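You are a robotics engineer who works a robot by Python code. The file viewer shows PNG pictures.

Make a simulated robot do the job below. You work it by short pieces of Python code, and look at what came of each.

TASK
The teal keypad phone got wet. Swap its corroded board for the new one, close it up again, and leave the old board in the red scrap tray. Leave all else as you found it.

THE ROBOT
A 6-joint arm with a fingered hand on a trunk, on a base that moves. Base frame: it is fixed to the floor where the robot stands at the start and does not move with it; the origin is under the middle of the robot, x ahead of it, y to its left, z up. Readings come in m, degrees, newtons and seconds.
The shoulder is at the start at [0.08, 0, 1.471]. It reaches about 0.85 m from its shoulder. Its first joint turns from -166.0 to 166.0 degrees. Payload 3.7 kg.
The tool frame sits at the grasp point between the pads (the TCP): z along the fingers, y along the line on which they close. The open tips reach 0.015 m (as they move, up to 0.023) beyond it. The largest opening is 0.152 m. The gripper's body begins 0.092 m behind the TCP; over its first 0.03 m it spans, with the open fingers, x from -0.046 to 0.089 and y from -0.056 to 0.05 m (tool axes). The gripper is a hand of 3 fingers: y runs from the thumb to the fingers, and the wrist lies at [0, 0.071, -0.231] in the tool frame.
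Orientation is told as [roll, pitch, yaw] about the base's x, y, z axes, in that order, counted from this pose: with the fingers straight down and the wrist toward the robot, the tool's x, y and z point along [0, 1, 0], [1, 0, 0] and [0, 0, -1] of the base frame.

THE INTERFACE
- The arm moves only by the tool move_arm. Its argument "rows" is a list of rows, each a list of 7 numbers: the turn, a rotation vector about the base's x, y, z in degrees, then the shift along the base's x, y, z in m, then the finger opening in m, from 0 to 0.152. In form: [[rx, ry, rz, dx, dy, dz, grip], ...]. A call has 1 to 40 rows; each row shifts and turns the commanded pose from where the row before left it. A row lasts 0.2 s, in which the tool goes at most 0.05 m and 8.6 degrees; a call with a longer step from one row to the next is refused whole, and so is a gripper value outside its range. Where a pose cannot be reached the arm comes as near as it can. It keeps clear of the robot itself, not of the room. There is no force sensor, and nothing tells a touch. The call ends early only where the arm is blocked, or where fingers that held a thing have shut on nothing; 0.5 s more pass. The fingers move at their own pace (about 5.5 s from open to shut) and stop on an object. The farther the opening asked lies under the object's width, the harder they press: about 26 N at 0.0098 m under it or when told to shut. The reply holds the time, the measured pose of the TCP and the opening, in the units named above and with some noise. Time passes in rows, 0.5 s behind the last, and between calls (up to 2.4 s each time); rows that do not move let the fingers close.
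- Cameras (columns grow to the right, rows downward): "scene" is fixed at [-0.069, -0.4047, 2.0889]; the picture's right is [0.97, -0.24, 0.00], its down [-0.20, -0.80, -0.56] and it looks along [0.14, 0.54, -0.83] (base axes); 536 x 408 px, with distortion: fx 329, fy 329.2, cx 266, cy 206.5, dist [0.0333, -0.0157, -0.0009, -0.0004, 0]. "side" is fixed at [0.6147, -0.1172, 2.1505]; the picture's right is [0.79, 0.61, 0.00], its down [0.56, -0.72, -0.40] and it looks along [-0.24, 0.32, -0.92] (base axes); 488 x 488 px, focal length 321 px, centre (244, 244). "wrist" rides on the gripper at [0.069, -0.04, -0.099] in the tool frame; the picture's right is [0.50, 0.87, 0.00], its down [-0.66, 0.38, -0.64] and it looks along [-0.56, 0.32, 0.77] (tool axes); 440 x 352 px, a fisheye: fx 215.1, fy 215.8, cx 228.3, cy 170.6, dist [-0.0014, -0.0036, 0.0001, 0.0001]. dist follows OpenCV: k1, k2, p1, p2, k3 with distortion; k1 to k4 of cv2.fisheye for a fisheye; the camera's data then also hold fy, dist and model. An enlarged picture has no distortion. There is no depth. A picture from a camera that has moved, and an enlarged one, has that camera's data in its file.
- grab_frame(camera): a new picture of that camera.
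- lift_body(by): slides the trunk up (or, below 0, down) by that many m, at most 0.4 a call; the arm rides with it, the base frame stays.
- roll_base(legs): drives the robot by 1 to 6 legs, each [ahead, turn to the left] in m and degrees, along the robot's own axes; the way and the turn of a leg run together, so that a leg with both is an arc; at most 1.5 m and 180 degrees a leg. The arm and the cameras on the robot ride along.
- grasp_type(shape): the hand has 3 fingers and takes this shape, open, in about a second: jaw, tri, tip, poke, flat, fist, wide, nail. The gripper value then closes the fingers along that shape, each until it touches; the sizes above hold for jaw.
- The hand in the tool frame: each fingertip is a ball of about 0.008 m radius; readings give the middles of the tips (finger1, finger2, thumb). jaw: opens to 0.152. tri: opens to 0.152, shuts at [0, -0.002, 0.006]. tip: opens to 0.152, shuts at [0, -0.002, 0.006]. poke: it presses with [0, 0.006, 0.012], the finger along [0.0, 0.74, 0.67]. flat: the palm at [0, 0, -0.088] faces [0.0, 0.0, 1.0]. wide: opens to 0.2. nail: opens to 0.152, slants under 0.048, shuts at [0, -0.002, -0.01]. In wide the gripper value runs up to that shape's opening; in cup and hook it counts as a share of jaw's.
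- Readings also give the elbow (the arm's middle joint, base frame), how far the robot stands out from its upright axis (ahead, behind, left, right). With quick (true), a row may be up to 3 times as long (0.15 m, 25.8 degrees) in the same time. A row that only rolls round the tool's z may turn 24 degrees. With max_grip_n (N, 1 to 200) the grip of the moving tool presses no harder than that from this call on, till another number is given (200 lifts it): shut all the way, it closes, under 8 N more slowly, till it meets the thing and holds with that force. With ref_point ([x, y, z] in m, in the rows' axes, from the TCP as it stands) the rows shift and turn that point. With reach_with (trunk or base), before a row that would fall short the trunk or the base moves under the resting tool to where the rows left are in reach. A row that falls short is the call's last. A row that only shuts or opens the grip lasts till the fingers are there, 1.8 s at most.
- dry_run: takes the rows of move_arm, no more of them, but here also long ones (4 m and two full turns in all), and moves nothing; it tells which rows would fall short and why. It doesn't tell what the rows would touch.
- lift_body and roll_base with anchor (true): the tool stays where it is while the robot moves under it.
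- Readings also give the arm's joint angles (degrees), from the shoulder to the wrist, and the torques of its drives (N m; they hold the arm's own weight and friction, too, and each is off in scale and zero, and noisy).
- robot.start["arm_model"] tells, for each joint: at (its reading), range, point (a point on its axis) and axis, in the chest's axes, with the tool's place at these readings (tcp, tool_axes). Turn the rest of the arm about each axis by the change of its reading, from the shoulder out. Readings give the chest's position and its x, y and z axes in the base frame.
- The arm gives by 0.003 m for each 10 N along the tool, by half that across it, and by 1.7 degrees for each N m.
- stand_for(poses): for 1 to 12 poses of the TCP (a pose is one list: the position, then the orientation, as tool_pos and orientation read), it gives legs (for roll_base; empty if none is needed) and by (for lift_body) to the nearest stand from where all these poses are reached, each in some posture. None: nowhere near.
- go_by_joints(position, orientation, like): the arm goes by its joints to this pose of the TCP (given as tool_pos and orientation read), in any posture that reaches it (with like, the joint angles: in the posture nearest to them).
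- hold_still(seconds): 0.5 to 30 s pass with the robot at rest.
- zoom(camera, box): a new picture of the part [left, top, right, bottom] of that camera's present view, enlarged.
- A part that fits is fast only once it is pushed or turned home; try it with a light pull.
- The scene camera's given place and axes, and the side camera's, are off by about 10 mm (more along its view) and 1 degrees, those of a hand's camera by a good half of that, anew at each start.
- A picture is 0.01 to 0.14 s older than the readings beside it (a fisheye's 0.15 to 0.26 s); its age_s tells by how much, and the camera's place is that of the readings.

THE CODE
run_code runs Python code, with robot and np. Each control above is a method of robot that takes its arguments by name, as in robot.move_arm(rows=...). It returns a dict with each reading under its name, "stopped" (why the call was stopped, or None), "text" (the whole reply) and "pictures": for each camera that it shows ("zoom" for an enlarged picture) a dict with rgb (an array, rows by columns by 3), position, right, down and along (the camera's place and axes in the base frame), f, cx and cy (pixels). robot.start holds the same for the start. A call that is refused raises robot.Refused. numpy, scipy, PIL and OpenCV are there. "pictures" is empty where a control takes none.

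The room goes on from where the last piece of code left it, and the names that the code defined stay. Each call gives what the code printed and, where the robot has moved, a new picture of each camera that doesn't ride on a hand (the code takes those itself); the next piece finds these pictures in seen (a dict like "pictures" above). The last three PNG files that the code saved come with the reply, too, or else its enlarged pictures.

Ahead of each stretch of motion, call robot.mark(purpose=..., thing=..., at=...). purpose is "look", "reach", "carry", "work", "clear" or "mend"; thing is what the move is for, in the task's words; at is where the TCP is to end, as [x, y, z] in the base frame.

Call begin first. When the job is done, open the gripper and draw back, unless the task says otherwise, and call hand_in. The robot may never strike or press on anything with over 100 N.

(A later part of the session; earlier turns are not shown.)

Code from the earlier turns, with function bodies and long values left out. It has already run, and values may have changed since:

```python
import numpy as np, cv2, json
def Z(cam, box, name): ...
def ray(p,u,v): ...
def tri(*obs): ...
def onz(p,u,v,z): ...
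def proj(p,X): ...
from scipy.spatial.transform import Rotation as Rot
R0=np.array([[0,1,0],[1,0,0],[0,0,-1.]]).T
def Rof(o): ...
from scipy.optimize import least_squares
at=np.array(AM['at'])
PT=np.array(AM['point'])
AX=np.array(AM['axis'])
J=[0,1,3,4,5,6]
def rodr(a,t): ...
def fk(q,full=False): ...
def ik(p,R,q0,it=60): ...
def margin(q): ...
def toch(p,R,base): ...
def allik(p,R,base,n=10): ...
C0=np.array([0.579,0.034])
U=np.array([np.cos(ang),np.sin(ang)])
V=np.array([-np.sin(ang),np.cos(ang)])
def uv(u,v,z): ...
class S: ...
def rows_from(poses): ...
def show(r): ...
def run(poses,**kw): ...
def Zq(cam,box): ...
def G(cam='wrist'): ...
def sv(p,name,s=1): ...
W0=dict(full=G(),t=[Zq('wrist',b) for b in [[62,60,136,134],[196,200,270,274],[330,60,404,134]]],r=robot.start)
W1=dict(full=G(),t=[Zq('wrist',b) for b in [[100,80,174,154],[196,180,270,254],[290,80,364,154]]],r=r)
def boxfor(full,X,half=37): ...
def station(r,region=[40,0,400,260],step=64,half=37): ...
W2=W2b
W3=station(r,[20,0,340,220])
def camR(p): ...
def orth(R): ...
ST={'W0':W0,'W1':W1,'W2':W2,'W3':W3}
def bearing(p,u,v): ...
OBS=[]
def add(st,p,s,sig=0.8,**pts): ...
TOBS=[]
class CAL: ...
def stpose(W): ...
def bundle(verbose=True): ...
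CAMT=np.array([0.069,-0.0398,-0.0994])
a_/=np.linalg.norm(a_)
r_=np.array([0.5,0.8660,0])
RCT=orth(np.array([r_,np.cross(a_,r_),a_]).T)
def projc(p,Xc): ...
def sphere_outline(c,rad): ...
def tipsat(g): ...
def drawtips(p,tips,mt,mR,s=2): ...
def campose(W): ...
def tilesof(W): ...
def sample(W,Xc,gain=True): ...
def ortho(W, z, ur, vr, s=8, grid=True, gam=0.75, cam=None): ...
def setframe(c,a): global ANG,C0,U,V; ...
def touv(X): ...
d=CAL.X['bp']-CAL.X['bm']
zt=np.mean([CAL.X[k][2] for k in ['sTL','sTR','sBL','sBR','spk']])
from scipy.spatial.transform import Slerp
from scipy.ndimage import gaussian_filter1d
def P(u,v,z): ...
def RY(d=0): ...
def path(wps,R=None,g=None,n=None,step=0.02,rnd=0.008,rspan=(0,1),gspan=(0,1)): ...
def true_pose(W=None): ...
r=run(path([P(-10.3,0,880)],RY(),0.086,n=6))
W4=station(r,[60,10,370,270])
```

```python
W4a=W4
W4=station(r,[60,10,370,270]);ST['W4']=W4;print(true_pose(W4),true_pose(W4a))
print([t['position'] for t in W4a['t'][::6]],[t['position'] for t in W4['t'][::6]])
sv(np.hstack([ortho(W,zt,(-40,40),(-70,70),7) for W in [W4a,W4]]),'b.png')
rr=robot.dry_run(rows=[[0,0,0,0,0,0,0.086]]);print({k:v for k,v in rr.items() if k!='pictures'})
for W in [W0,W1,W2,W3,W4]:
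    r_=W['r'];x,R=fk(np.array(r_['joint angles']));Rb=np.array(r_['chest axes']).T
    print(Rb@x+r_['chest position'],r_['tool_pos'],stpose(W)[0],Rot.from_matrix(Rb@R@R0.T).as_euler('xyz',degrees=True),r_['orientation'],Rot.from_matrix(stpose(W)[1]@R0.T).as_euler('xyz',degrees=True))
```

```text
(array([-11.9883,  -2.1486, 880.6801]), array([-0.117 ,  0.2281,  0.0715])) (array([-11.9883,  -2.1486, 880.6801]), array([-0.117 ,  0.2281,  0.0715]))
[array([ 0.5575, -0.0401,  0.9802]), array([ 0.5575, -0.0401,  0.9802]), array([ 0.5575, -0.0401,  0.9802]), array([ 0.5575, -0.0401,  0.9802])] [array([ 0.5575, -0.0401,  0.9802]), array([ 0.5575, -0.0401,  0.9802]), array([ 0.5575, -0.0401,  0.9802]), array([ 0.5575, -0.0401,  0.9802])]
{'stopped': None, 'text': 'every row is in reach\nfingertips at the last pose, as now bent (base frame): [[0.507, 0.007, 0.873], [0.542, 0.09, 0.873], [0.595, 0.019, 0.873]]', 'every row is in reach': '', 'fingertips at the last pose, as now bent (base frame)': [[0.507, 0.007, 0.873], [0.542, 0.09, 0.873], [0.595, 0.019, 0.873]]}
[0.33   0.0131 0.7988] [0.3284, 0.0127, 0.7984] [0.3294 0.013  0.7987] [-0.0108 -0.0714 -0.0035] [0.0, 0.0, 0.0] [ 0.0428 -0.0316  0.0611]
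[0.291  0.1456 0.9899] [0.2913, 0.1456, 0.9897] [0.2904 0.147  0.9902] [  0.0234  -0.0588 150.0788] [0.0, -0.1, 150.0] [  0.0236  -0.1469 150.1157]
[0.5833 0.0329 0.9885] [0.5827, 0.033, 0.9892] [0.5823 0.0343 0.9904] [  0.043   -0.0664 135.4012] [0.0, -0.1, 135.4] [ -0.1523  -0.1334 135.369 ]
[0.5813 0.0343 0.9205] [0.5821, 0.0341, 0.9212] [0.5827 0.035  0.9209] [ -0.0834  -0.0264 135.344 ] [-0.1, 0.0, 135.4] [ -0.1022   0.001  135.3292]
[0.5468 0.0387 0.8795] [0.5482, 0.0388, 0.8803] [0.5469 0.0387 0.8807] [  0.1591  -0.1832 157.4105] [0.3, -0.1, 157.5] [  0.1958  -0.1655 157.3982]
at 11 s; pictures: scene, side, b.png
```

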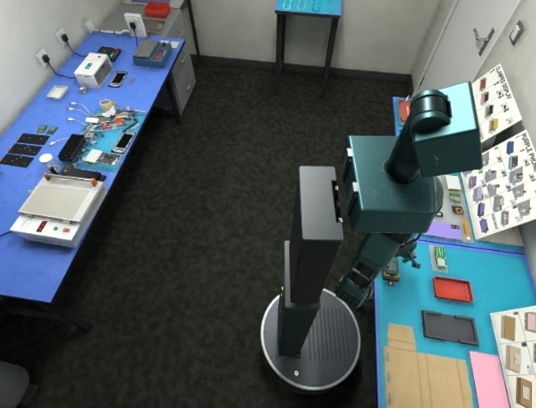

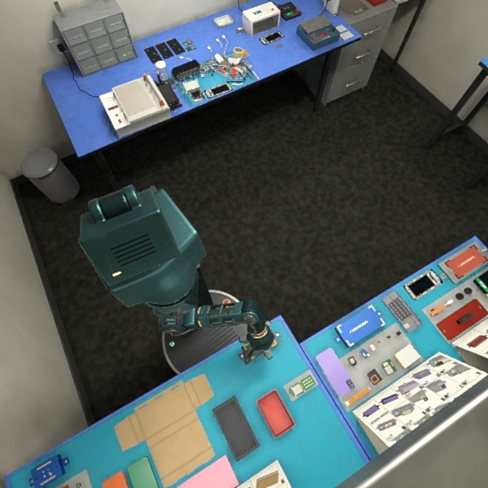

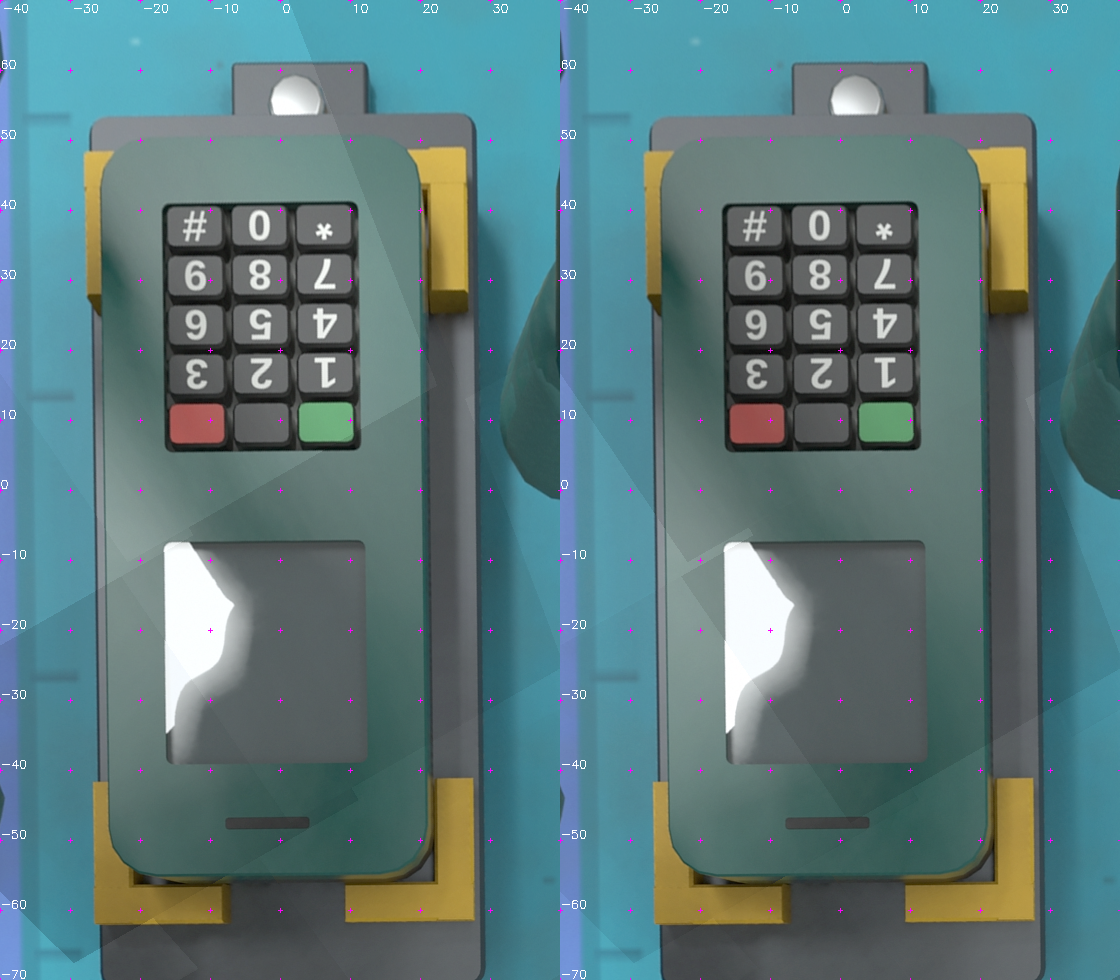

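```python
r=robot.hold_still(seconds=0.5);show(r)
W4=station(r,[60,10,370,270]);ST['W4']=W4;print(true_pose(W4),true_pose(W4a))
sv(np.hstack([ortho(W,zt,(-40,40),(-70,70),7) for W in [W4a,W4]]),'b.png')
```

```text
stopped None
clock 11.7
tool_pos [0.5483, 0.0386, 0.8803]
orientation [0.2, -0.1, 157.4]
grip_width 0.0859
fingertips [[0.0452, 0.0262, 0.0064], [-0.0453, 0.0261, 0.0061], [-0.0004, -0.0502, 0.0058]]
joint angles [-54.6, -18.4, 0.0, 125.8, -34.8, -87.2, -122.0]
joint torques [-0.1, 1.25, -0.77, 4.27, -0.64, 0.21, -0.06]
robot x, y, heading [0.2622, -0.0358, -14.6]
chest position [0.263, -0.0333, 1.4003]
(array([-11.811 ,  -2.3263, 880.6237]), array([-0.0871,  0.2423, -0.0153])) (array([-11.9883,  -2.1486, 880.6801]), array([-0.117 ,  0.2281,  0.0715]))
at 12 s; pictures: scene, side, b.png
```

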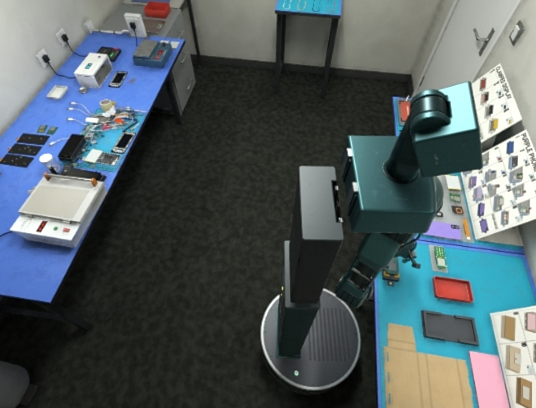

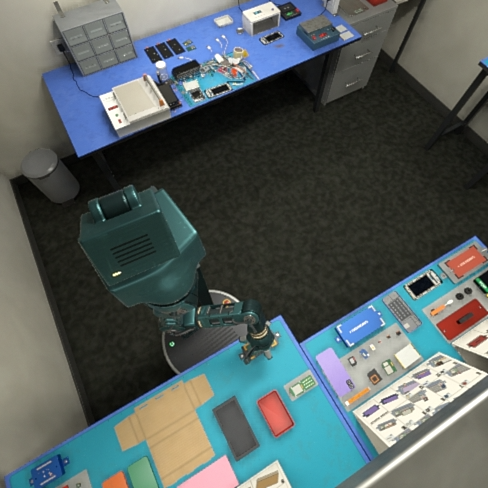

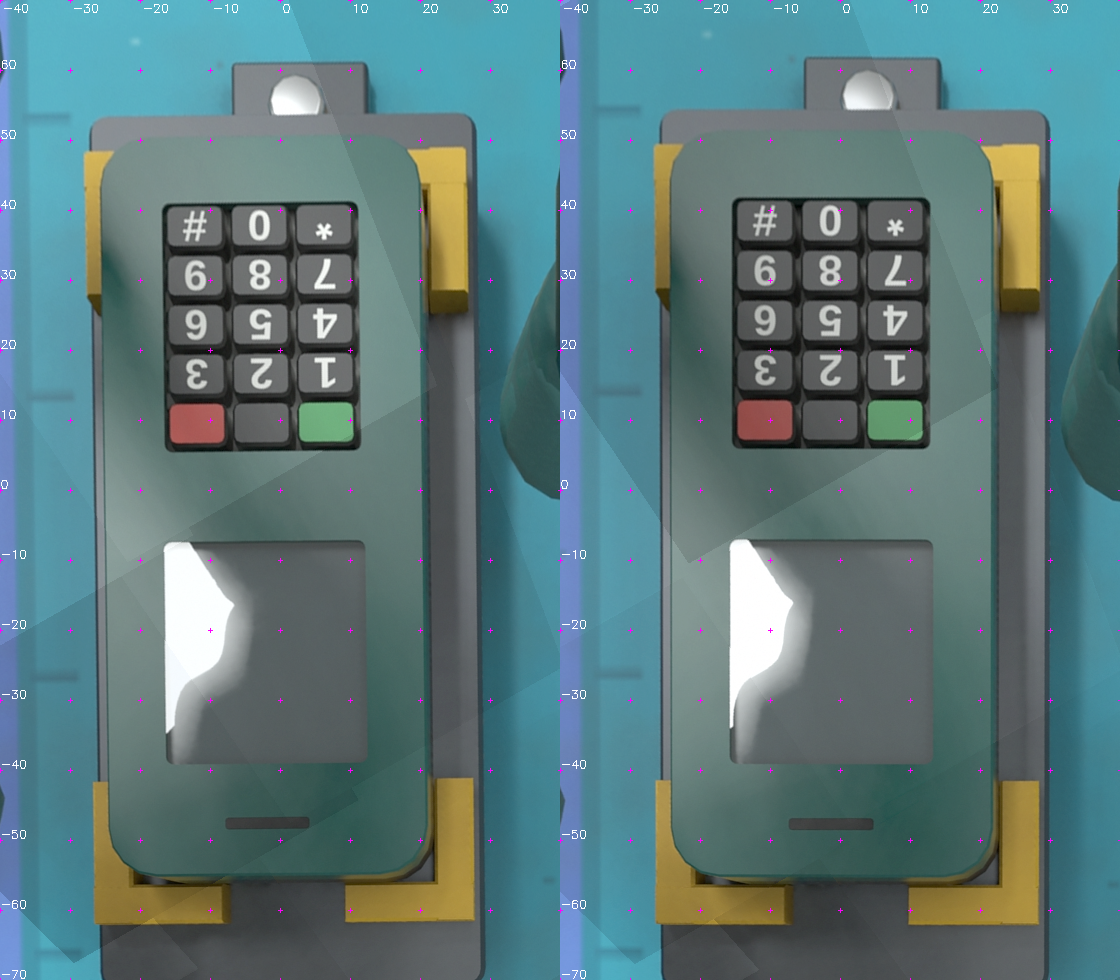

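```python
def addo(st,z,ur,vr,s,cam=None,sig=0.00012,**pts):
    o,R=cam or campose(ST[st])
    for n,(x,y) in pts.items():
        d=R.T@(P(ur[0]+x/s,vr[1]-y/s,z*1e3)-o);L=np.linalg.norm(d);OBS.append((st,n,d/L,sig/L))
A_=(zt,(-40,40),(-70,70),7)
addo('W2',*A_,y1=(93,909),y2=(488.5,910),y3=(489,110),y4=(93,108),y5=(232,909),y6=(354,909),y7=(488.5,763),y8=(93,763))
addo('W3',*A_,y1=(101,911),y2=(489,912),y3=(490,122),y4=(100,122),y5=(238,911),y6=(357,911),y7=(489,766),y8=(101,766),tb1=(249,9),tb2=(387,9))
addo('W4',*A_,y1=(96,924),y2=(479,923),y3=(479,145),y4=(94,144),y5=(229,924),y6=(346,923),y7=(479,781),y8=(96,781),tb1=(245,58),tb2=(380,58),red=(204.5,419.5),green=(335,420),k5=(269.5,320),k0=(270,220),spk=(271,824),sBL=(373,540),sTL=(373,764),sTR=(170,764),sBR=(170,540))
add('W4',W4['full'],2,0.5,bm=(559,47),sp1=(324,123))
add('W1',W1['ph'],2,y1=(324,298),y5=(205,240),y8=(361,421),y4=(473,778))
for k in ST: ST[k]['sig']=0.0008
bundle(False)
for n,X in CAL.X.items():print(n,np.round(touv(X),1))
for k,(p,R) in CAL.T.items():print(k,touv(p))
def vert(W,u,vr,zr,s=8,cam=None,axis='u',gam=0.5):
    o,R=cam or campose(W)
    vs=vr[0]+(np.arange(int((vr[1]-vr[0])*s))+.5)/s;zs=zr[1]-(np.arange(int((zr[1]-zr[0])*s))+.5)/s
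    vv,zz=np.meshgrid(vs/1e3,zs/1e3);A,B=(U,V) if axis=='u' else (V,U)
    X=np.dstack([C0[0]+u/1e3*A[0]+vv*B[0],C0[1]+u/1e3*A[1]+vv*B[1],zz])
    im=sample(W,(X-o)@R);im=(255*(im/255.)**gam).astype(np.uint8)
    for z in range(int(np.ceil(zr[0]/5))*5,int(zr[1])+1,5):
        y=int((zr[1]-z)*s);cv2.putText(im,str(z),(0,y-2),0,0.4,(255,255,255),1)
        for v in range(int(np.ceil(vr[0]/10))*10,int(vr[1])+1,10):
            x=int((v-vr[0])*s);cv2.drawMarker(im,(x,y),(255,0,255),0,5,1);cv2.putText(im,str(v),(x+2,12),0,0.4,(255,255,255),1)
    return im
sv(vert(W1,-22.8+touv(CAL.X['k5'])[0],(-70,70),(815,865)),'a.png')
```

```text
mount mm [-4.6895 -1.7774 -1.4821] sd [0.7559 0.6478 0.8102] deg [-0.0177  0.2829  0.169 ] sd [0.19   0.2476 0.1592] rms 0.7650944368943697
bad []
bm [ -0.3 -83.6 827.1]
bp [ -0.4  80.9 827.4]
green [  8.9   9.9 854.5]
k0 [ -0.3  38.2 854.2]
k5 [ -0.5  24.5 853.7]
red [ -9.6  10.  854.2]
sBL [ 14.2  -7.1 854.5]
sBR [-14.7  -6.8 853.8]
sTL [ 14.  -38.4 853.5]
sTR [-14.7 -38.6 853.6]
sp1 [ 59.8 -17.1 819.7]
sp2 [ 42.3 -53.6 827. ]
sp3 [ 89.2 117.1 819.8]
spk [ -0.4 -47.1 853.7]
tb1 [-12.2  91.7 823.4]
tb2 [ 11.3  91.1 824. ]
y1 [-30.5 -60.9 841.7]
y2 [ 29.3 -61.1 846.6]
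y3 [ 29.2  58.  844. ]
y4 [-30.   58.8 843. ]
y5 [ -9.1 -61.  843.7]
y6 [  9.5 -61.  847.2]
y7 [ 29.2 -39.2 845. ]
y8 [-30.4 -38.8 842. ]
W1 [-290.1864   -1.0862  990.2939]
W2 [ 21.848    7.3712 991.2358]
W3 [ 22.3675   7.4368 920.4722]
W4 [-11.2269  -1.3814 880.1627]
at 12 s; pictures: a.png
```

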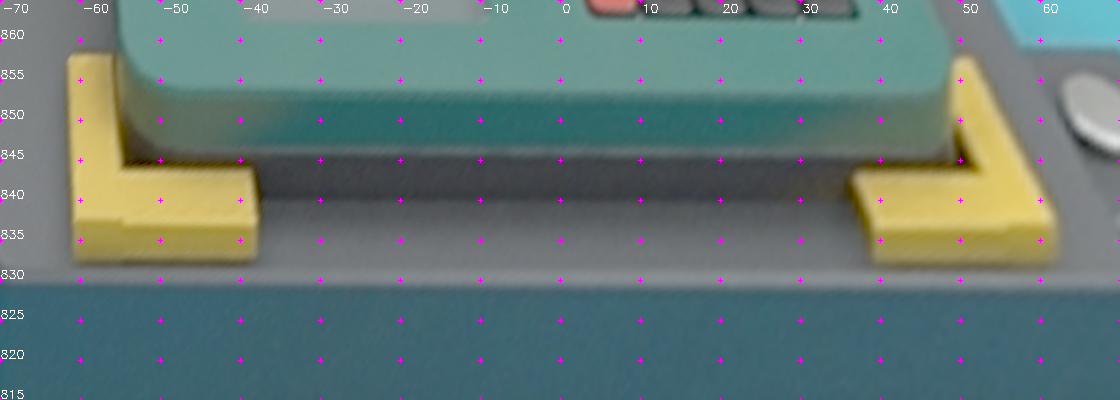

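```python
d=CAL.X['bp']-CAL.X['bm'];setframe((CAL.X['bp']+CAL.X['bm'])/2,np.degrees(np.arctan2(d[1],d[0]))-90);print(C0,ANG)
zt=0.8537
S.p=CAL.T['W4'][0].copy();print(touv(S.p))
def hold(n=1,g=None): return [(S.p,S.R,S.g if g is None else g)]*n
def tail(ps,n=1,g=None): p,R,g0=ps[-1];return ps+[(p,R,g0 if g is None else g)]*n
ps=path([P(-14,0,856.8)],RY(),0.086,n=4)
r=run(tail(ps,2,0.0),max_grip_n=15)
W5=station(r,[100,10,370,270]);ST['W5']=W5;print(true_pose(W5))
sv(W5['full'],'a.png',2)
sv(np.hstack([ortho(W,zt,(-45,45),(-70,70),7) for W in [W4,W5]]),'b.png')
```

```text
[0.5579 0.035 ] -22.632735146191692
[-10.8438  -0.0311 880.1627]
stopped None
clock 16.7
tool_pos [0.5416, 0.0416, 0.8554]
orientation [0.0, -0.1, 157.6]
grip_width 0.0535
fingertips [[0.0212, 0.0123, 0.004], [-0.021, 0.0121, 0.0069], [-0.0002, -0.045, 0.0059]]
joint angles [-55.7, -19.3, 0.0, 121.1, -35.2, -83.1, -117.9]
joint torques [1.01, 0.33, -0.82, 4.05, -2.65, 0.17, -0.35]
robot x, y, heading [0.2622, -0.0358, -14.6]
chest position [0.263, -0.032, 1.4001]
cmd [0.545  0.0404 0.8568] err mm [-3.3759  1.249  -1.4   ]
(array([-17.6393,  -0.0492, 854.6372]), array([0.0674, 0.243 , 0.0714]))
at 17 s; pictures: scene, side, a.png, b.png
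```

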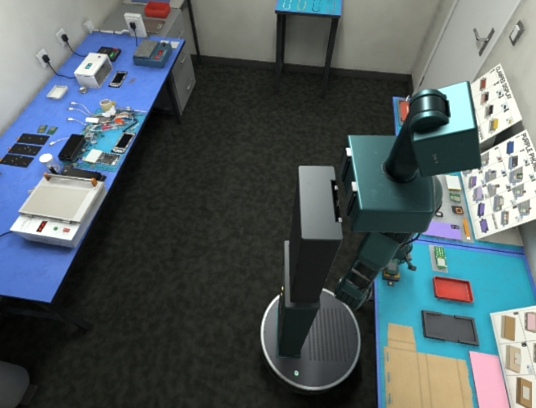

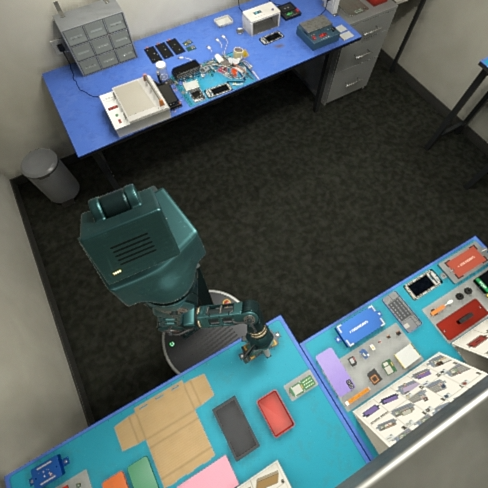

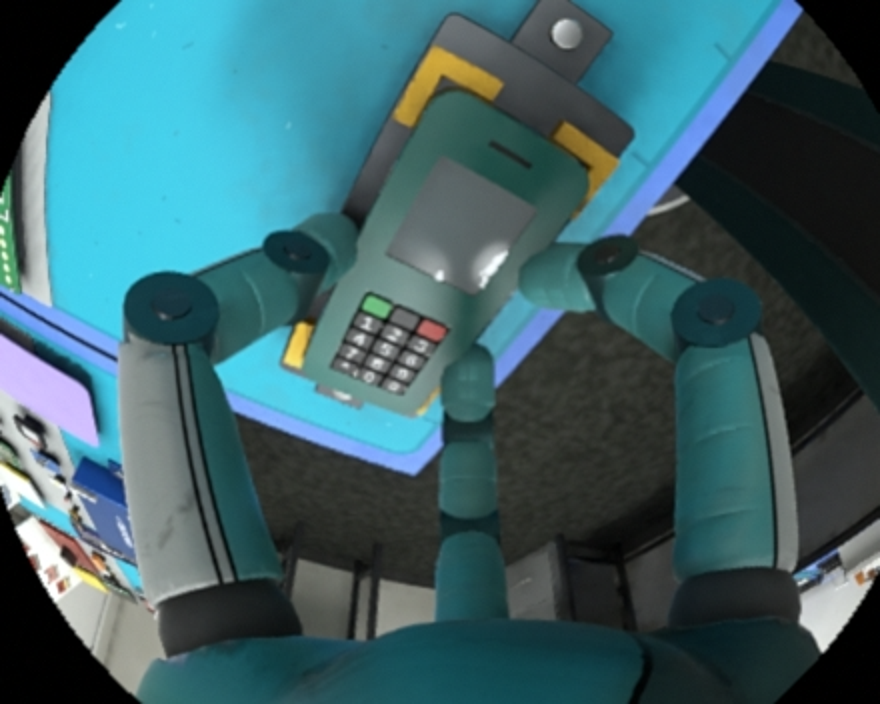

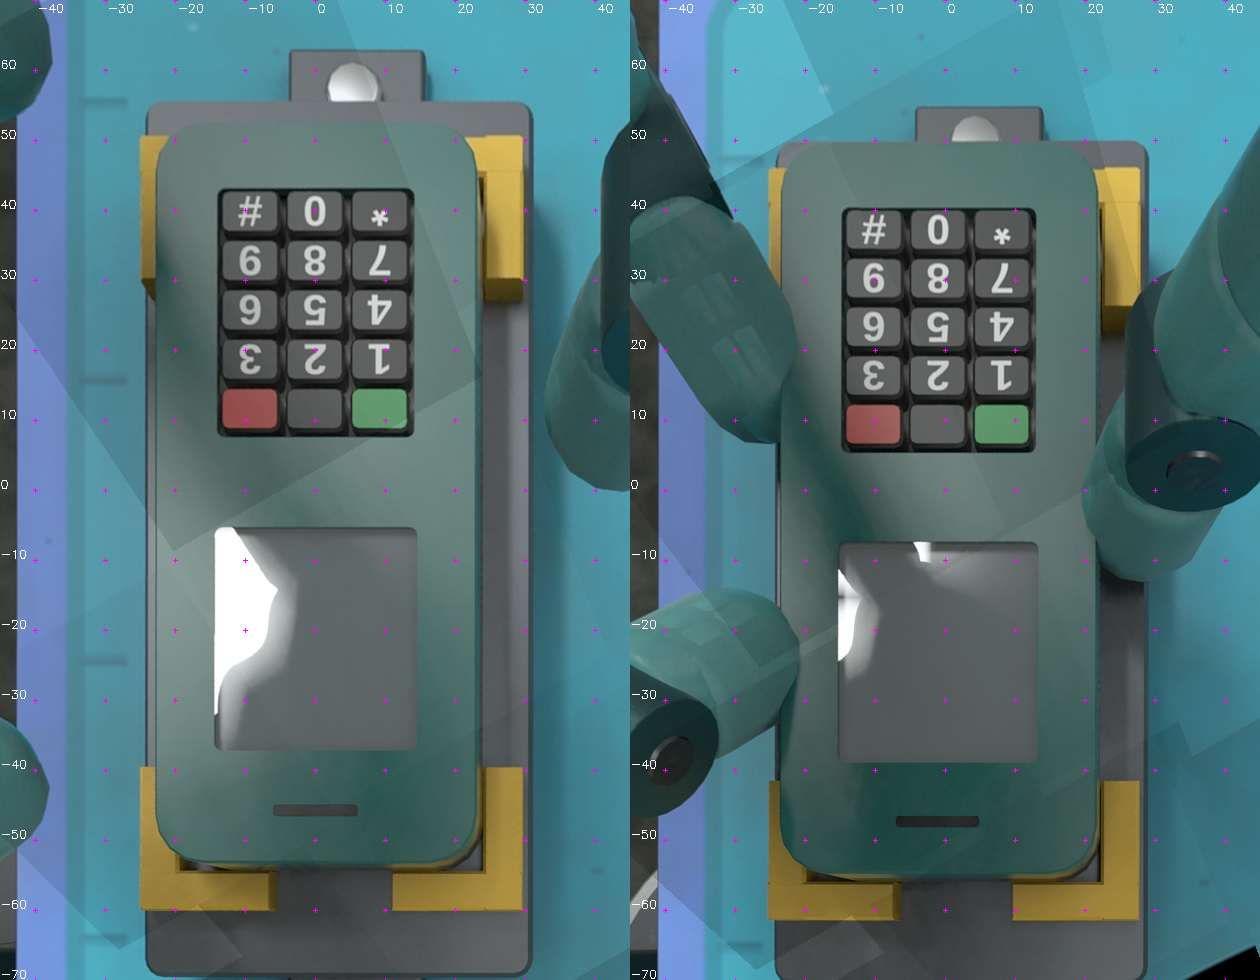

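```python
def jac(r):
    x,Rx,Pp,A=fk(np.array(r['joint angles']),True);Rb=np.array(r['chest axes']).T
    return Rb@np.cross(A,x-Pp).T,Rb@A.T
FREE=[W0['r'],W1['r'],W2['r'],W3['r'],W4a['r'],W4['r']]
def gravreg(r):
    q=np.array(r['joint angles']);R=np.eye(3);t=np.zeros(3);Pp=[];A=[];Ls=[]
    for j in J:
        Pp.append(R@PT[j]+t);A.append(R@AX[j]);Rj=rodr(AX[j],np.radians(q[j]-at[j]));t=t+R@(PT[j]-Rj@PT[j]);R=R@Rj;Ls.append(R.copy())
    Y=np.zeros((6,30));g=np.array([0,0,9.81])
    for k in range(6):
        for i in range(k+1):
            Y[i,4*k]=A[i]@np.cross(Pp[k]-Pp[i],g)
            for c in range(3):Y[i,4*k+1+c]=0.1*A[i]@np.cross(Ls[k][:,c],g)
        Y[k,24+k]=0.3
    return Y
TSD=np.array([0.25,0.3,0.15,0.07,0.07,0.05])
def force(r):
    Y=np.vstack([gravreg(f)/TSD[:,None] for f in FREE]);y=np.concatenate([np.array(f['joint torques'])[J]/TSD for f in FREE])
    th=np.linalg.solve(Y.T@Y+np.eye(30),Y.T@y);d=np.array(r['joint torques'])[J]-gravreg(r)@th
    Jv,Jw=jac(r);A=np.hstack([Jv.T,Jw.T])/TSD[:,None];w=np.linalg.solve(A.T@A+np.diag([1e-4]*3+[1/0.15**2]*3),A.T@(d/TSD))
    return np.round([w[:2]@U,w[:2]@V,w[2]],1),np.round([w[3:5]@U,w[3:5]@V,w[5]],2)  # what the hand exerts
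print(force(W5['r']),force(W4['r']))
B_=(zt,(-45,45),(-70,70),7)
addo('W5',*B_,y1=(139,920),y2=(509,920),y3=(510,168),y4=(139,168),y5=(265,920),y6=(383,920),y7=(509,781),y8=(139,781),tb1=(286,107),tb2=(413,107),red=(243,424),green=(371.5,424),k5=(308,327),k0=(308,229.5),spk=(307.5,821.5),sBL=(408,542),sTL=(408,762),sTR=(208,762),sBR=(208,542))
add('W5',W5['full'],2,0.5,bm=(567,33),sp1=(288,126))
bundle(False)
for n,X in CAL.X.items():print(n,np.round(touv(X),1),end=' ')
for k,(p,R) in CAL.T.items():print(k,touv(p),np.degrees(Rot.from_matrix(R@RY().T).as_rotvec()))
tp=np.array(W5['r']['fingertips'])
sv(np.hstack([drawtips(Zq('wrist',b),tp,CAL.mt,CAL.mR,1) for b in [[130,90,204,164],[197,150,271,224],[235,100,309,174]]]),'a.png')
```

```text
(array([ 6.5, -4.1, -0.1]), array([ 0.03, -0.18, -0.09])) (array([-0.1, -0. ,  0.7]), array([-0.  ,  0.03, -0.04]))
mount mm [-4.9347 -2.1912 -1.9009] sd [0.7407 0.6147 0.7641] deg [-0.1286  0.4844  0.1487] sd [0.169  0.2244 0.1604] rms 0.7991373070157265
bad []
bm [ -0.5 -83.3 827.1] bp [ -0.6  81.7 826.5] green [  8.8  10.5 853.7] k0 [ -0.5  39.1 853.2] k5 [ -0.6  25.2 852.8] red [ -9.8  10.7 853.5] sBL [ 14.   -6.6 854. ] sBR [-14.9  -6.2 853.3] sTL [ 13.9 -37.9 853.1] sTR [-14.9 -38.1 853.4] sp1 [ 59.5 -16.9 820.2] sp2 [ 42.2 -53.2 825.3] sp3 [ 89.3 118.  818.4] spk [ -0.5 -46.6 853.4] tb1 [-12.5  92.7 822.1] tb2 [ 11.3  92.2 822.5] y1 [-30.8 -60.5 841.5] y2 [ 29.  -60.5 842.3] y3 [ 29.1  58.9 842.9] y4 [-30.3  59.6 842.2] y5 [ -9.2 -60.6 844.4] y6 [  9.3 -60.6 846.7] y7 [ 29.  -38.6 843.4] y8 [-30.6 -38.3 841.8] W1 [-290.0339    0.2499  990.1706] [ 0.0403  0.1478 -7.2602]
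W2 [ 22.0746   8.3552 990.8846] [  0.2092   0.0457 -21.9889]
W3 [ 22.3823   8.2322 919.9364] [  0.0547  -0.0564 -22.0734]
W4 [-11.465   -0.7026 879.6093] [-0.0911  0.2336 -0.0587]
W5 [-17.0094   0.6348 855.165 ] [0.0873 0.2374 0.1051]
at 17 s; pictures: a.png
```

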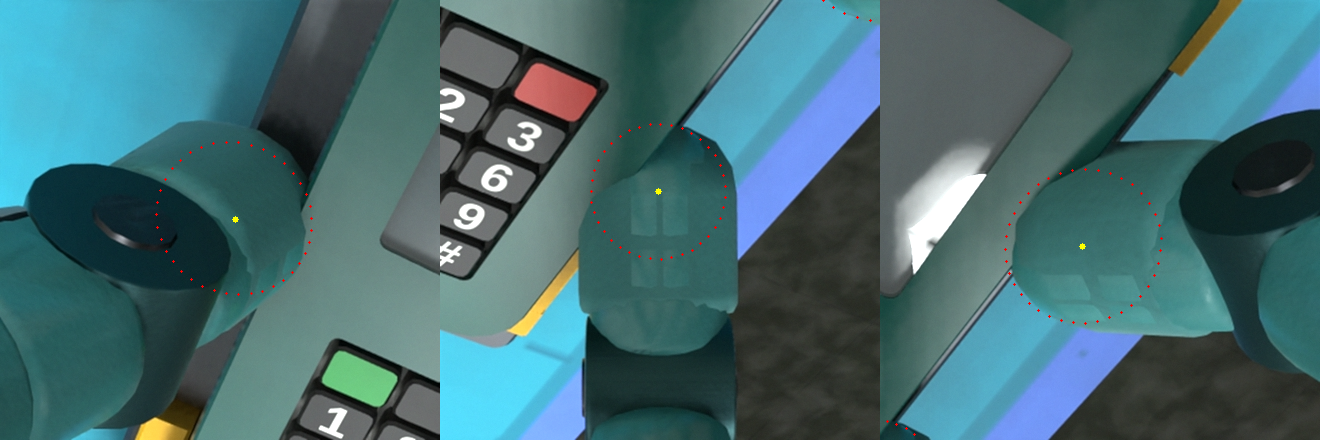

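```python
robot.mark(purpose='work',thing='teal keypad phone front cover',at=P(-16.5,0.5,885).tolist())
ps=[(P(u,0.5,z),RY(),0.0) for u,z in [(-16,857),(-16.5,859),(-16.5,862),(-16.5,865),(-16.5,869),(-16.5,874),(-16.5,880),(-16.5,885)]]
r=run(tail(ps,1))
W6=station(r,[100,10,370,270]);ST['W6']=W6;print(true_pose(W6),force(r))
sv(W6['full'],'a.png',2)
sv(Zq('side',[225,310,295,380]),'b.png');sv(Zq('scene',[365,238,421,290]),'c.png')
```

```text
stopped None
clock 19.0
tool_pos [0.5435, 0.0414, 0.8838]
orientation [0.2, -0.2, 157.4]
grip_width 0.0542
fingertips [[0.0153, 0.0088, 0.0023], [-0.0159, 0.0083, 0.0048], [0.0001, -0.0475, 0.0052]]
joint angles [-56.1, -18.5, 0.0, 126.8, -35.3, -88.8, -121.4]
joint torques [-0.12, 1.23, -0.81, 3.98, -0.66, 0.26, -0.06]
robot x, y, heading [0.2622, -0.0358, -14.6]
chest position [0.2634, -0.0327, 1.3999]
cmd [0.5429 0.0418 0.885 ] err mm [ 0.6392 -0.3745 -1.2   ]
(array([-15.4738,  -0.3511, 884.5179]), array([-0.0736,  0.1086, -0.1097])) (array([ 0.4,  0.2, -0.3]), array([-0.03,  0.03, -0.03]))
at 19 s; pictures: scene, side, a.png, b.png, c.png
```

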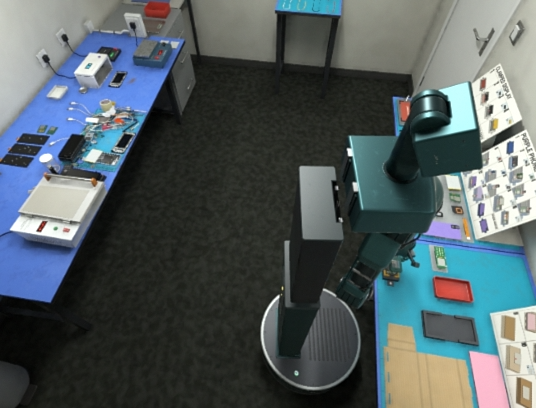

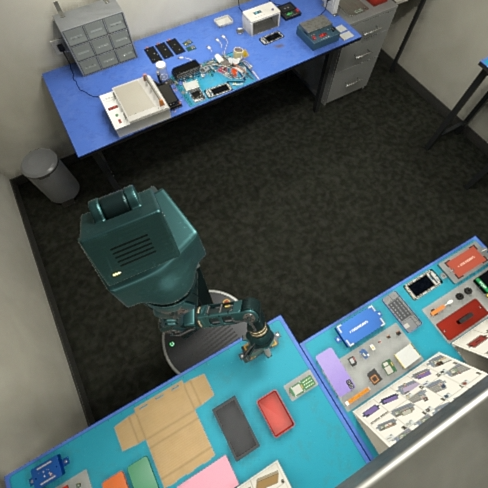

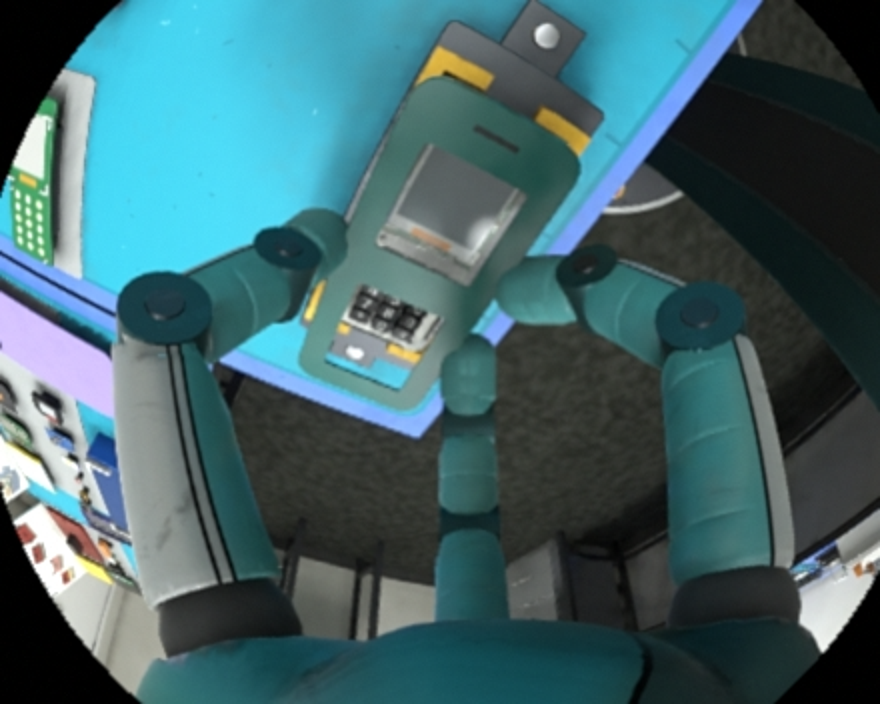

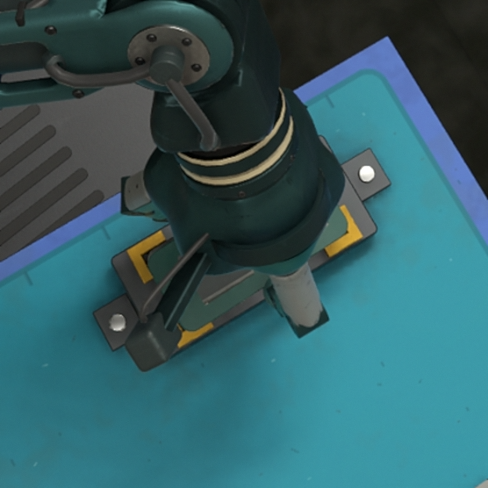

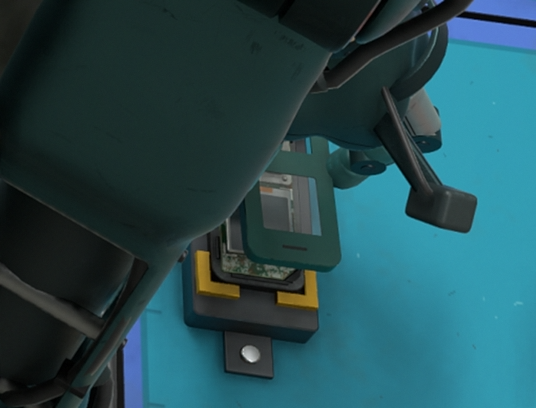

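```python
def FR(): return np.array([[U[0],V[0],0],[U[1],V[1],0],[0,0,1]])
def rect(u0,u1,v0,v1,z=0,c=1.0): return [((u0+c,v0,z),(u1-c,v0,z)),((u0+c,v1,z),(u1-c,v1,z)),((u0,v0+c,z),(u0,v1-c,z)),((u1,v0+c,z),(u1,v1-c,z))]
def camuv(W):
    if 'cam' in W: return W['cam']
    o,R=campose(W);return touv(o),FR().T@R
def cambase(c): return P(*c[0]),FR()@c[1]
def edgefind(W,cam,t,R,segs,rg,ds=1.5,thr=10):
    o,Rc=cam;Q=[];D=[];I=[]
    for i,(a,b) in enumerate(segs):
        a=np.array(a,float);b=np.array(b,float);L=np.linalg.norm(b-a)
        for s in np.linspace(0,1,max(2,int(L/ds)+1)):Q.append(a+s*(b-a));D.append((b-a)/L);I.append(i)
    Q=np.array(Q);D=np.array(D);I=np.array(I);Xc=(Q@R.T+t-o)@Rc;Dc=D@R.T@Rc
    N=np.cross(Xc,Dc);N/=np.linalg.norm(N,axis=1)[:,None];st=0.05;ts=np.arange(-rg-.3,rg+.3001,st)
    G3=np.concatenate([Xc[:,None]+ts[None,:,None]*N[:,None]+k*Dc[:,None] for k in (-.3,0,.3)])
    im=sample(W,G3).astype(float).reshape(3,len(Q),len(ts),3).mean(0)
    g=np.linalg.norm(gaussian_filter1d(np.sqrt(im*100),2,axis=1,order=1),axis=2)/st
    g2=g*np.exp(-0.5*(ts/(1.2*rg))**2);k=np.clip(g2[:,5:-5].argmax(1)+5,1,len(ts)-2);ar=np.arange(len(Q))
    y0,y1,y2=g[ar,k-1],g[ar,k],g[ar,k+1];off=np.clip(0.5*(y0-y2)/np.minimum(y0-2*y1+y2,-1e-6),-1,1)
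    B=Xc+(ts[k]+off*st)[:,None]*N;ok=y1>thr
    return Q[ok],D[ok],B[ok],I[ok]
def eres(cam,t,R,Q,D,B):
    o,Rc=cam;N=np.cross((Q@R.T+t-o)@Rc,D@R.T@Rc);N/=np.linalg.norm(N,axis=1)[:,None];return (N*B).sum(1)
def fit(Ws,segs,t,rv=(0,0,0),sd=(5,5,5,5,5,5),rgs=(3,1.5,0.8,0.4),quiet=False,thr=10):
    Ws=Ws if isinstance(Ws,list) else [Ws]
    x0=np.r_[t,rv].astype(float);x=x0.copy();sd=np.array(sd,float);Rm=lambda x:Rot.from_rotvec(np.radians(x[3:])).as_matrix()
    cams=[camuv(W) for W in Ws]
    for rg in rgs:
        E=[edgefind(W,c,x[:3],Rm(x),segs,rg,thr=thr) for W,c in zip(Ws,cams)];sc=max(0.08,rg/5)
        for it in range(4):
            f=lambda x:np.concatenate([eres(c,x[:3],Rm(x),*e[:3]) for c,e in zip(cams,E)])
            w=1/np.sqrt(1+(f(x)/(sc*(3 if it==0 else 1)))**2)
            sol=least_squares(lambda x:np.r_[w*f(x)/0.25,(x-x0)/sd],x);x=sol.x
    e=f(x)
    if not quiet:print('fit',np.round(x,2),'sd',np.round(np.sqrt(np.diag(np.linalg.inv(sol.jac.T@sol.jac))),2),'n',len(e),'in',round((abs(e)<.2).mean(),2),'med',round(np.median(abs(e)),3))
    return x
def overlay(W,items,z,ur,vr,s=7,gam=0.75):
    cam=camuv(W);im=ortho(W,z/1e3,ur,vr,s,cam=cambase(cam),gam=gam);o=cam[0]
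    for segs,x in items:
        R=Rot.from_rotvec(np.radians(x[3:])).as_matrix()
        for a,b in segs:
            q=[]
            for pnt in (a,b):
                X=R@np.array(pnt,float)+x[:3];X=o+(X-o)*(z-o[2])/(X[2]-o[2]);q.append((int(round(((X[0]-ur[0])*s-.5)*16)),int(round(((vr[1]-X[1])*s-.5)*16))))
            cv2.line(im,q[0],q[1],(255,40,40),1,cv2.LINE_AA,4)
    return im
d=CAL.X['bp']-CAL.X['bm'];setframe((CAL.X['bp']+CAL.X['bm'])/2,np.degrees(np.arctan2(d[1],d[0]))-90);print(C0,ANG)
COV=rect(-14.4,14.4,-37.2,-5.4,0,1.5)+rect(-14,14,7.7,43.4,0,1.5)+rect(-22.8,22.8,-52.9,52.9,0,9)+rect(-6,6,-46.6,-45,0,.4)
for W in [W2,W3,W4,W5]: fit(W,COV,(0,0,853.4),rgs=(1,0.5,0.3))
x6=fit(W6,COV,(3,0,884),rgs=(3,2,1,0.5,0.3))
sv(np.hstack([overlay(W4,[],843,(-45,45),(-100,100),5),overlay(W5,[],839,(-45,45),(-100,100),5),overlay(W6,[(COV,x6)],884,(-45,45),(-100,100),5)]),'a.png')
```

```text
[0.5571 0.0344] -22.56978795551366
fit [  0.21  -0.26 854.37  -0.86  -0.56   0.  ] sd [0.05 0.07 0.32 0.27 0.48 0.06] n 330 in 0.95 med 0.063
fit [  0.13  -0.17 853.79  -0.65  -0.9   -0.07] sd [0.05 0.06 0.23 0.18 0.34 0.06] n 330 in 0.98 med 0.055
fit [  0.14  -0.15 853.41  -0.52   0.64  -0.01] sd [0.04 0.06 0.15 0.14 0.3  0.06] n 330 in 0.98 med 0.041
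fit [  0.09  -0.12 853.27  -0.57   0.43   0.  ] sd [0.04 0.07 0.15 0.13 0.29 0.06] n 313 in 0.88 med 0.056
fit [  5.35  -2.98 883.35  -1.36   2.16   1.65] sd [0.03 0.06 0.12 0.11 0.33 0.05] n 312 in 0.85 med 0.057
at 19 s; pictures: a.png
```

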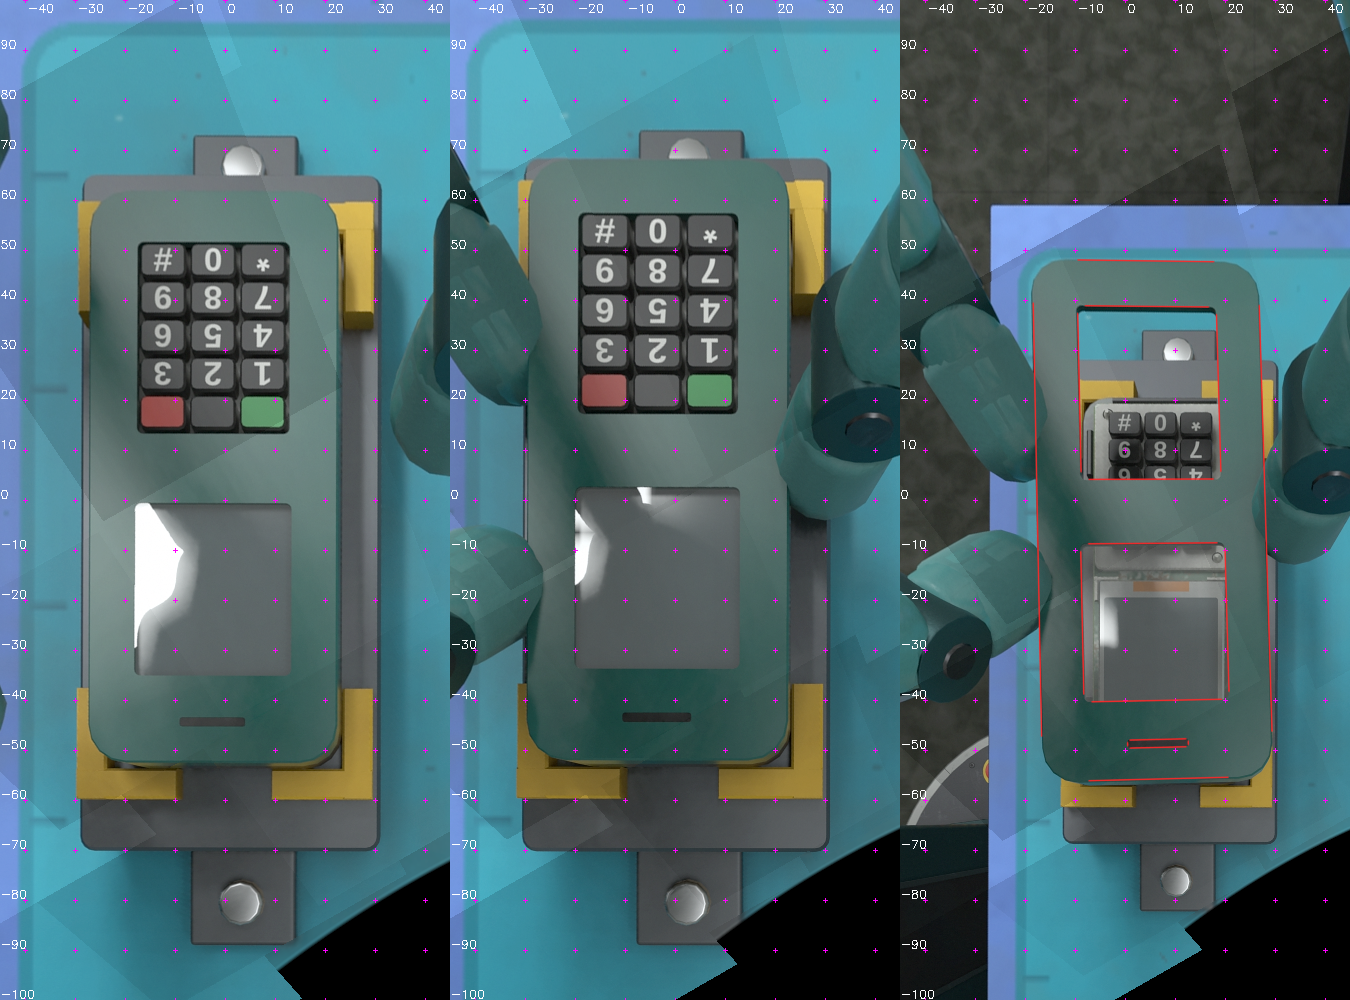

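```python
MP=dict(zc=853.4,cu=22.8,cv=52.9,su=14.4,s0=-37.2,s1=-5.4,ku=14.,k0=7.7,k1=43.4,zy=843.5,yu=29.8,yv=59.8,ye=38.,yi=9.3,zb=822.5,tu=12.,tv=93.,cu0=0.,cv0=0.)
def covsegs(m):
    S_=rect(-m['su'],m['su'],m['s0'],m['s1'],0,1.5)+rect(-m['ku'],m['ku'],m['k0'],m['k1'],0,1.5)+rect(-m['cu'],m['cu'],-m['cv'],m['cv'],0,9)
    return S_
def jigsegs(m):
    yu,yv,ye,yi,z=m['yu'],m['yv'],m['ye'],m['yi'],m['zy'];S_=[]
    for a in (-1,1):
        S_+=[((a*(yi+1),-yv,z),(a*(yu-1),-yv,z)),((a*yu,-yv+1,z),(a*yu,-ye-1,z)),((a*yu,ye+2,z),(a*yu,yv-1,z)),((a*(yu-.7),-ye,z),(a*(yu-2.5),-ye,z)),((a*(yu-.7),yv,z),(a*(yu-4),yv,z))]
        S_+=[((a*m['tu'],-m['tv']+2,m['zb']),(a*m['tu'],-m['tv']+16,m['zb'])),((a*m['tu'],m['tv']-1.5,m['zb']),(a*m['tu'],m['tv']-5.5,m['zb'])),((-10,a*m['tv'],m['zb']),(10,a*m['tv'],m['zb']))]
    return S_
def shift(segs,t): return [(np.add(a,t),np.add(b,t)) for a,b in segs]
allsegs=lambda m:jigsegs(m)+shift(covsegs(m),(m['cu0'],m['cv0'],m['zc']))
W1['t']=W1['t']
TOBS+= [(np.array(W5['r']['fingertips'][0]),CAL.mR.T@(np.array(W5['r']['fingertips'][0])-CAL.mt)/np.linalg.norm(np.array(W5['r']['fingertips'][0])-CAL.mt),0.0007)]
def ebundle(names,rg):
    keys=list(MP);E={}
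    for n in names:
        W=ST[n];sg=allsegs(MP) if n in('W1','W2','W3','W4','W5') else jigsegs(MP)
        E[n]=edgefind(W,camuv(W),np.zeros(3),np.eye(3),sg,rg,thr=6 if n=='W1' else 10)
    def cams(x):
        mt=CAMT+x[:3]*1e-3;mR=Rot.from_rotvec(np.radians(x[3:6])).as_matrix()@RCT;Rf=Rot.from_euler('z',x[9],degrees=True).as_matrix();out={}
        for i,n in enumerate(names):
            d=x[10+6*i:16+6*i];p,R=stpose(ST[n]);R=Rot.from_rotvec(np.radians(d[3:])).as_matrix()@R
            out[n]=(Rf.T@(touv(p+R@mt)+d[:3]-[x[6],x[7],0]),Rf.T@FR().T@R@mR)
        return mt,mR,out
    n0=10+6*len(names);m0=np.array([MP[k] for k in keys])
    def res(x):
        mt,mR,cs=cams(x);m=dict(zip(keys,x[n0:]));sg=np.array(allsegs(m),float);out=[]
        for n in names:
            Q,D,B,I=E[n];Q2=sg[I,0]+D*((Q-sg[I,0])*D).sum(1)[:,None];e=eres(cs[n],np.zeros(3),np.eye(3),Q2,D,B)
            c=max(0.1,rg/4);out.append(np.sign(e)*c*np.sqrt(np.log1p((e/c)**2))/0.2)
        out+=[x[:3]/4,x[3:6]/0.45,x[6:10]/10,(x[n0:]-m0)/3]
        for i,n in enumerate(names): out.append(x[10+6*i:16+6*i]/np.r_[[1.2 if n in('W1','W2','W3') else 0.7]*3,[0.2 if n in('W1','W2') else 0.08]*3])
        for tp,bb,sg_ in TOBS:
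            v=mR.T@(tp-mt);out.append((v-bb*(v@bb))/sg_)
        return np.concatenate(out)
    x0=np.r_[(CAL.mt-CAMT)*1e3,np.degrees(Rot.from_matrix(CAL.mR@RCT.T).as_rotvec()),np.zeros(4+6*len(names)),m0]
    cs=cams(x0)[2]
    for i,n in enumerate(names): x0[10+6*i:13+6*i]=camuv(ST[n])[0]-cs[n][0];x0[13+6*i:16+6*i]=FR()@np.degrees(Rot.from_matrix(camuv(ST[n])[1]@cs[n][1].T).as_rotvec())
    sol=least_squares(res,x0);x=sol.x;sd=np.sqrt(np.diag(np.linalg.pinv(sol.jac.T@sol.jac)))
    CAL.mt,CAL.mR,cs=cams(x);CAL.C={}
    for n in names:ST[n]['cam']=cs[n]
    MP.update(zip(keys,x[n0:]));setframe(P(x[6],x[7],0),ANG+x[9])
    print('mount',np.round(x[:6],2),np.round(sd[:6],2),'frame',np.round(x[6:10],2));print({k:round(float(v),2) for k,v in MP.items()});print(np.round(x[10:n0].reshape(-1,6),2))
for rg in (1.5,0.8,0.5): ebundle(['W1','W2','W3','W4','W5','W6'],rg)
sv(np.hstack([overlay(W,[(allsegs(MP),np.zeros(6))],843,(-45,45),(-100,90),5) for W in (W1,W3,W5)]),'a.png')
```

```text
mount [-4.47 -1.6  -1.38  0.03  0.2   0.23] [0.51 0.51 0.54 0.07 0.05 0.18] frame [ 0.17  0.1  -0.   -0.22]
{'zc': 852.81, 'cu': 22.87, 'cv': 53.19, 'su': 14.53, 's0': -37.12, 's1': -5.08, 'ku': 14.03, 'k0': 7.96, 'k1': 43.52, 'zy': 842.86, 'yu': 29.57, 'yv': 59.93, 'ye': 37.72, 'yi': 9.3, 'zb': 823.69, 'tu': 11.68, 'tv': 92.43, 'cu0': -0.09, 'cv0': -0.2}
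[[ 0.29 -0.64  1.06  0.25  0.31 -0.11]
 [-1.12 -1.09  0.53 -0.02 -0.01 -0.06]
 [-0.48 -1.87 -0.64  0.01  0.03 -0.02]
 [ 0.16  0.08 -0.9  -0.04 -0.09 -0.02]
 [ 0.96  0.6   0.78  0.01 -0.02  0.  ]
 [-0.67  0.54 -0.2  -0.02  0.03  0.06]]
mount [-4.41 -1.55 -1.34  0.03  0.18  0.25] [0.51 0.52 0.54 0.08 0.05 0.18] frame [-0.04  0.03  0.   -0.01]
{'zc': 852.72, 'cu': 22.85, 'cv': 53.21, 'su': 14.54, 's0': -37.16, 's1': -5.06, 'ku': 14.1, 'k0': 7.94, 'k1': 43.55, 'zy': 842.77, 'yu': 29.58, 'yv': 59.95, 'ye': 37.74, 'yi': 9.3, 'zb': 823.72, 'tu': 11.67, 'tv': 92.42, 'cu0': -0.05, 'cv0': -0.17}
[[ 0.32 -0.71  1.02  0.26  0.31 -0.1 ]
 [-1.1  -1.06  0.51 -0.03  0.01 -0.03]
 [-0.46 -1.88 -0.69  0.02  0.04 -0.02]
 [ 0.16  0.1  -0.85 -0.04 -0.08 -0.02]
 [ 0.97  0.61  0.78  0.   -0.04  0.01]
 [-0.7   0.54 -0.2  -0.01  0.02  0.04]]
mount [-4.4  -1.52 -1.34  0.04  0.18  0.26] [0.51 0.52 0.55 0.08 0.06 0.18] frame [ 0.02 -0.02 -0.   -0.  ]
{'zc': 852.78, 'cu': 22.81, 'cv': 53.23, 'su': 14.54, 's0': -37.12, 's1': -5.03, 'ku': 14.1, 'k0': 7.95, 'k1': 43.55, 'zy': 842.78, 'yu': 29.58, 'yv': 59.94, 'ye': 37.71, 'yi': 9.3, 'zb': 823.79, 'tu': 11.68, 'tv': 92.39, 'cu0': -0.03, 'cv0': -0.19}
[[ 0.11 -0.75  0.65  0.23  0.24 -0.09]
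 [-1.17 -1.03  0.46 -0.05 -0.02 -0.02]
 [-0.44 -1.86 -0.7   0.02  0.04 -0.02]
 [ 0.19  0.1  -0.79 -0.04 -0.04 -0.02]
 [ 1.    0.6   0.82  0.01 -0.04  0.01]
 [-0.68  0.54 -0.17 -0.02  0.01  0.04]]
at 19 s; pictures: a.png
```

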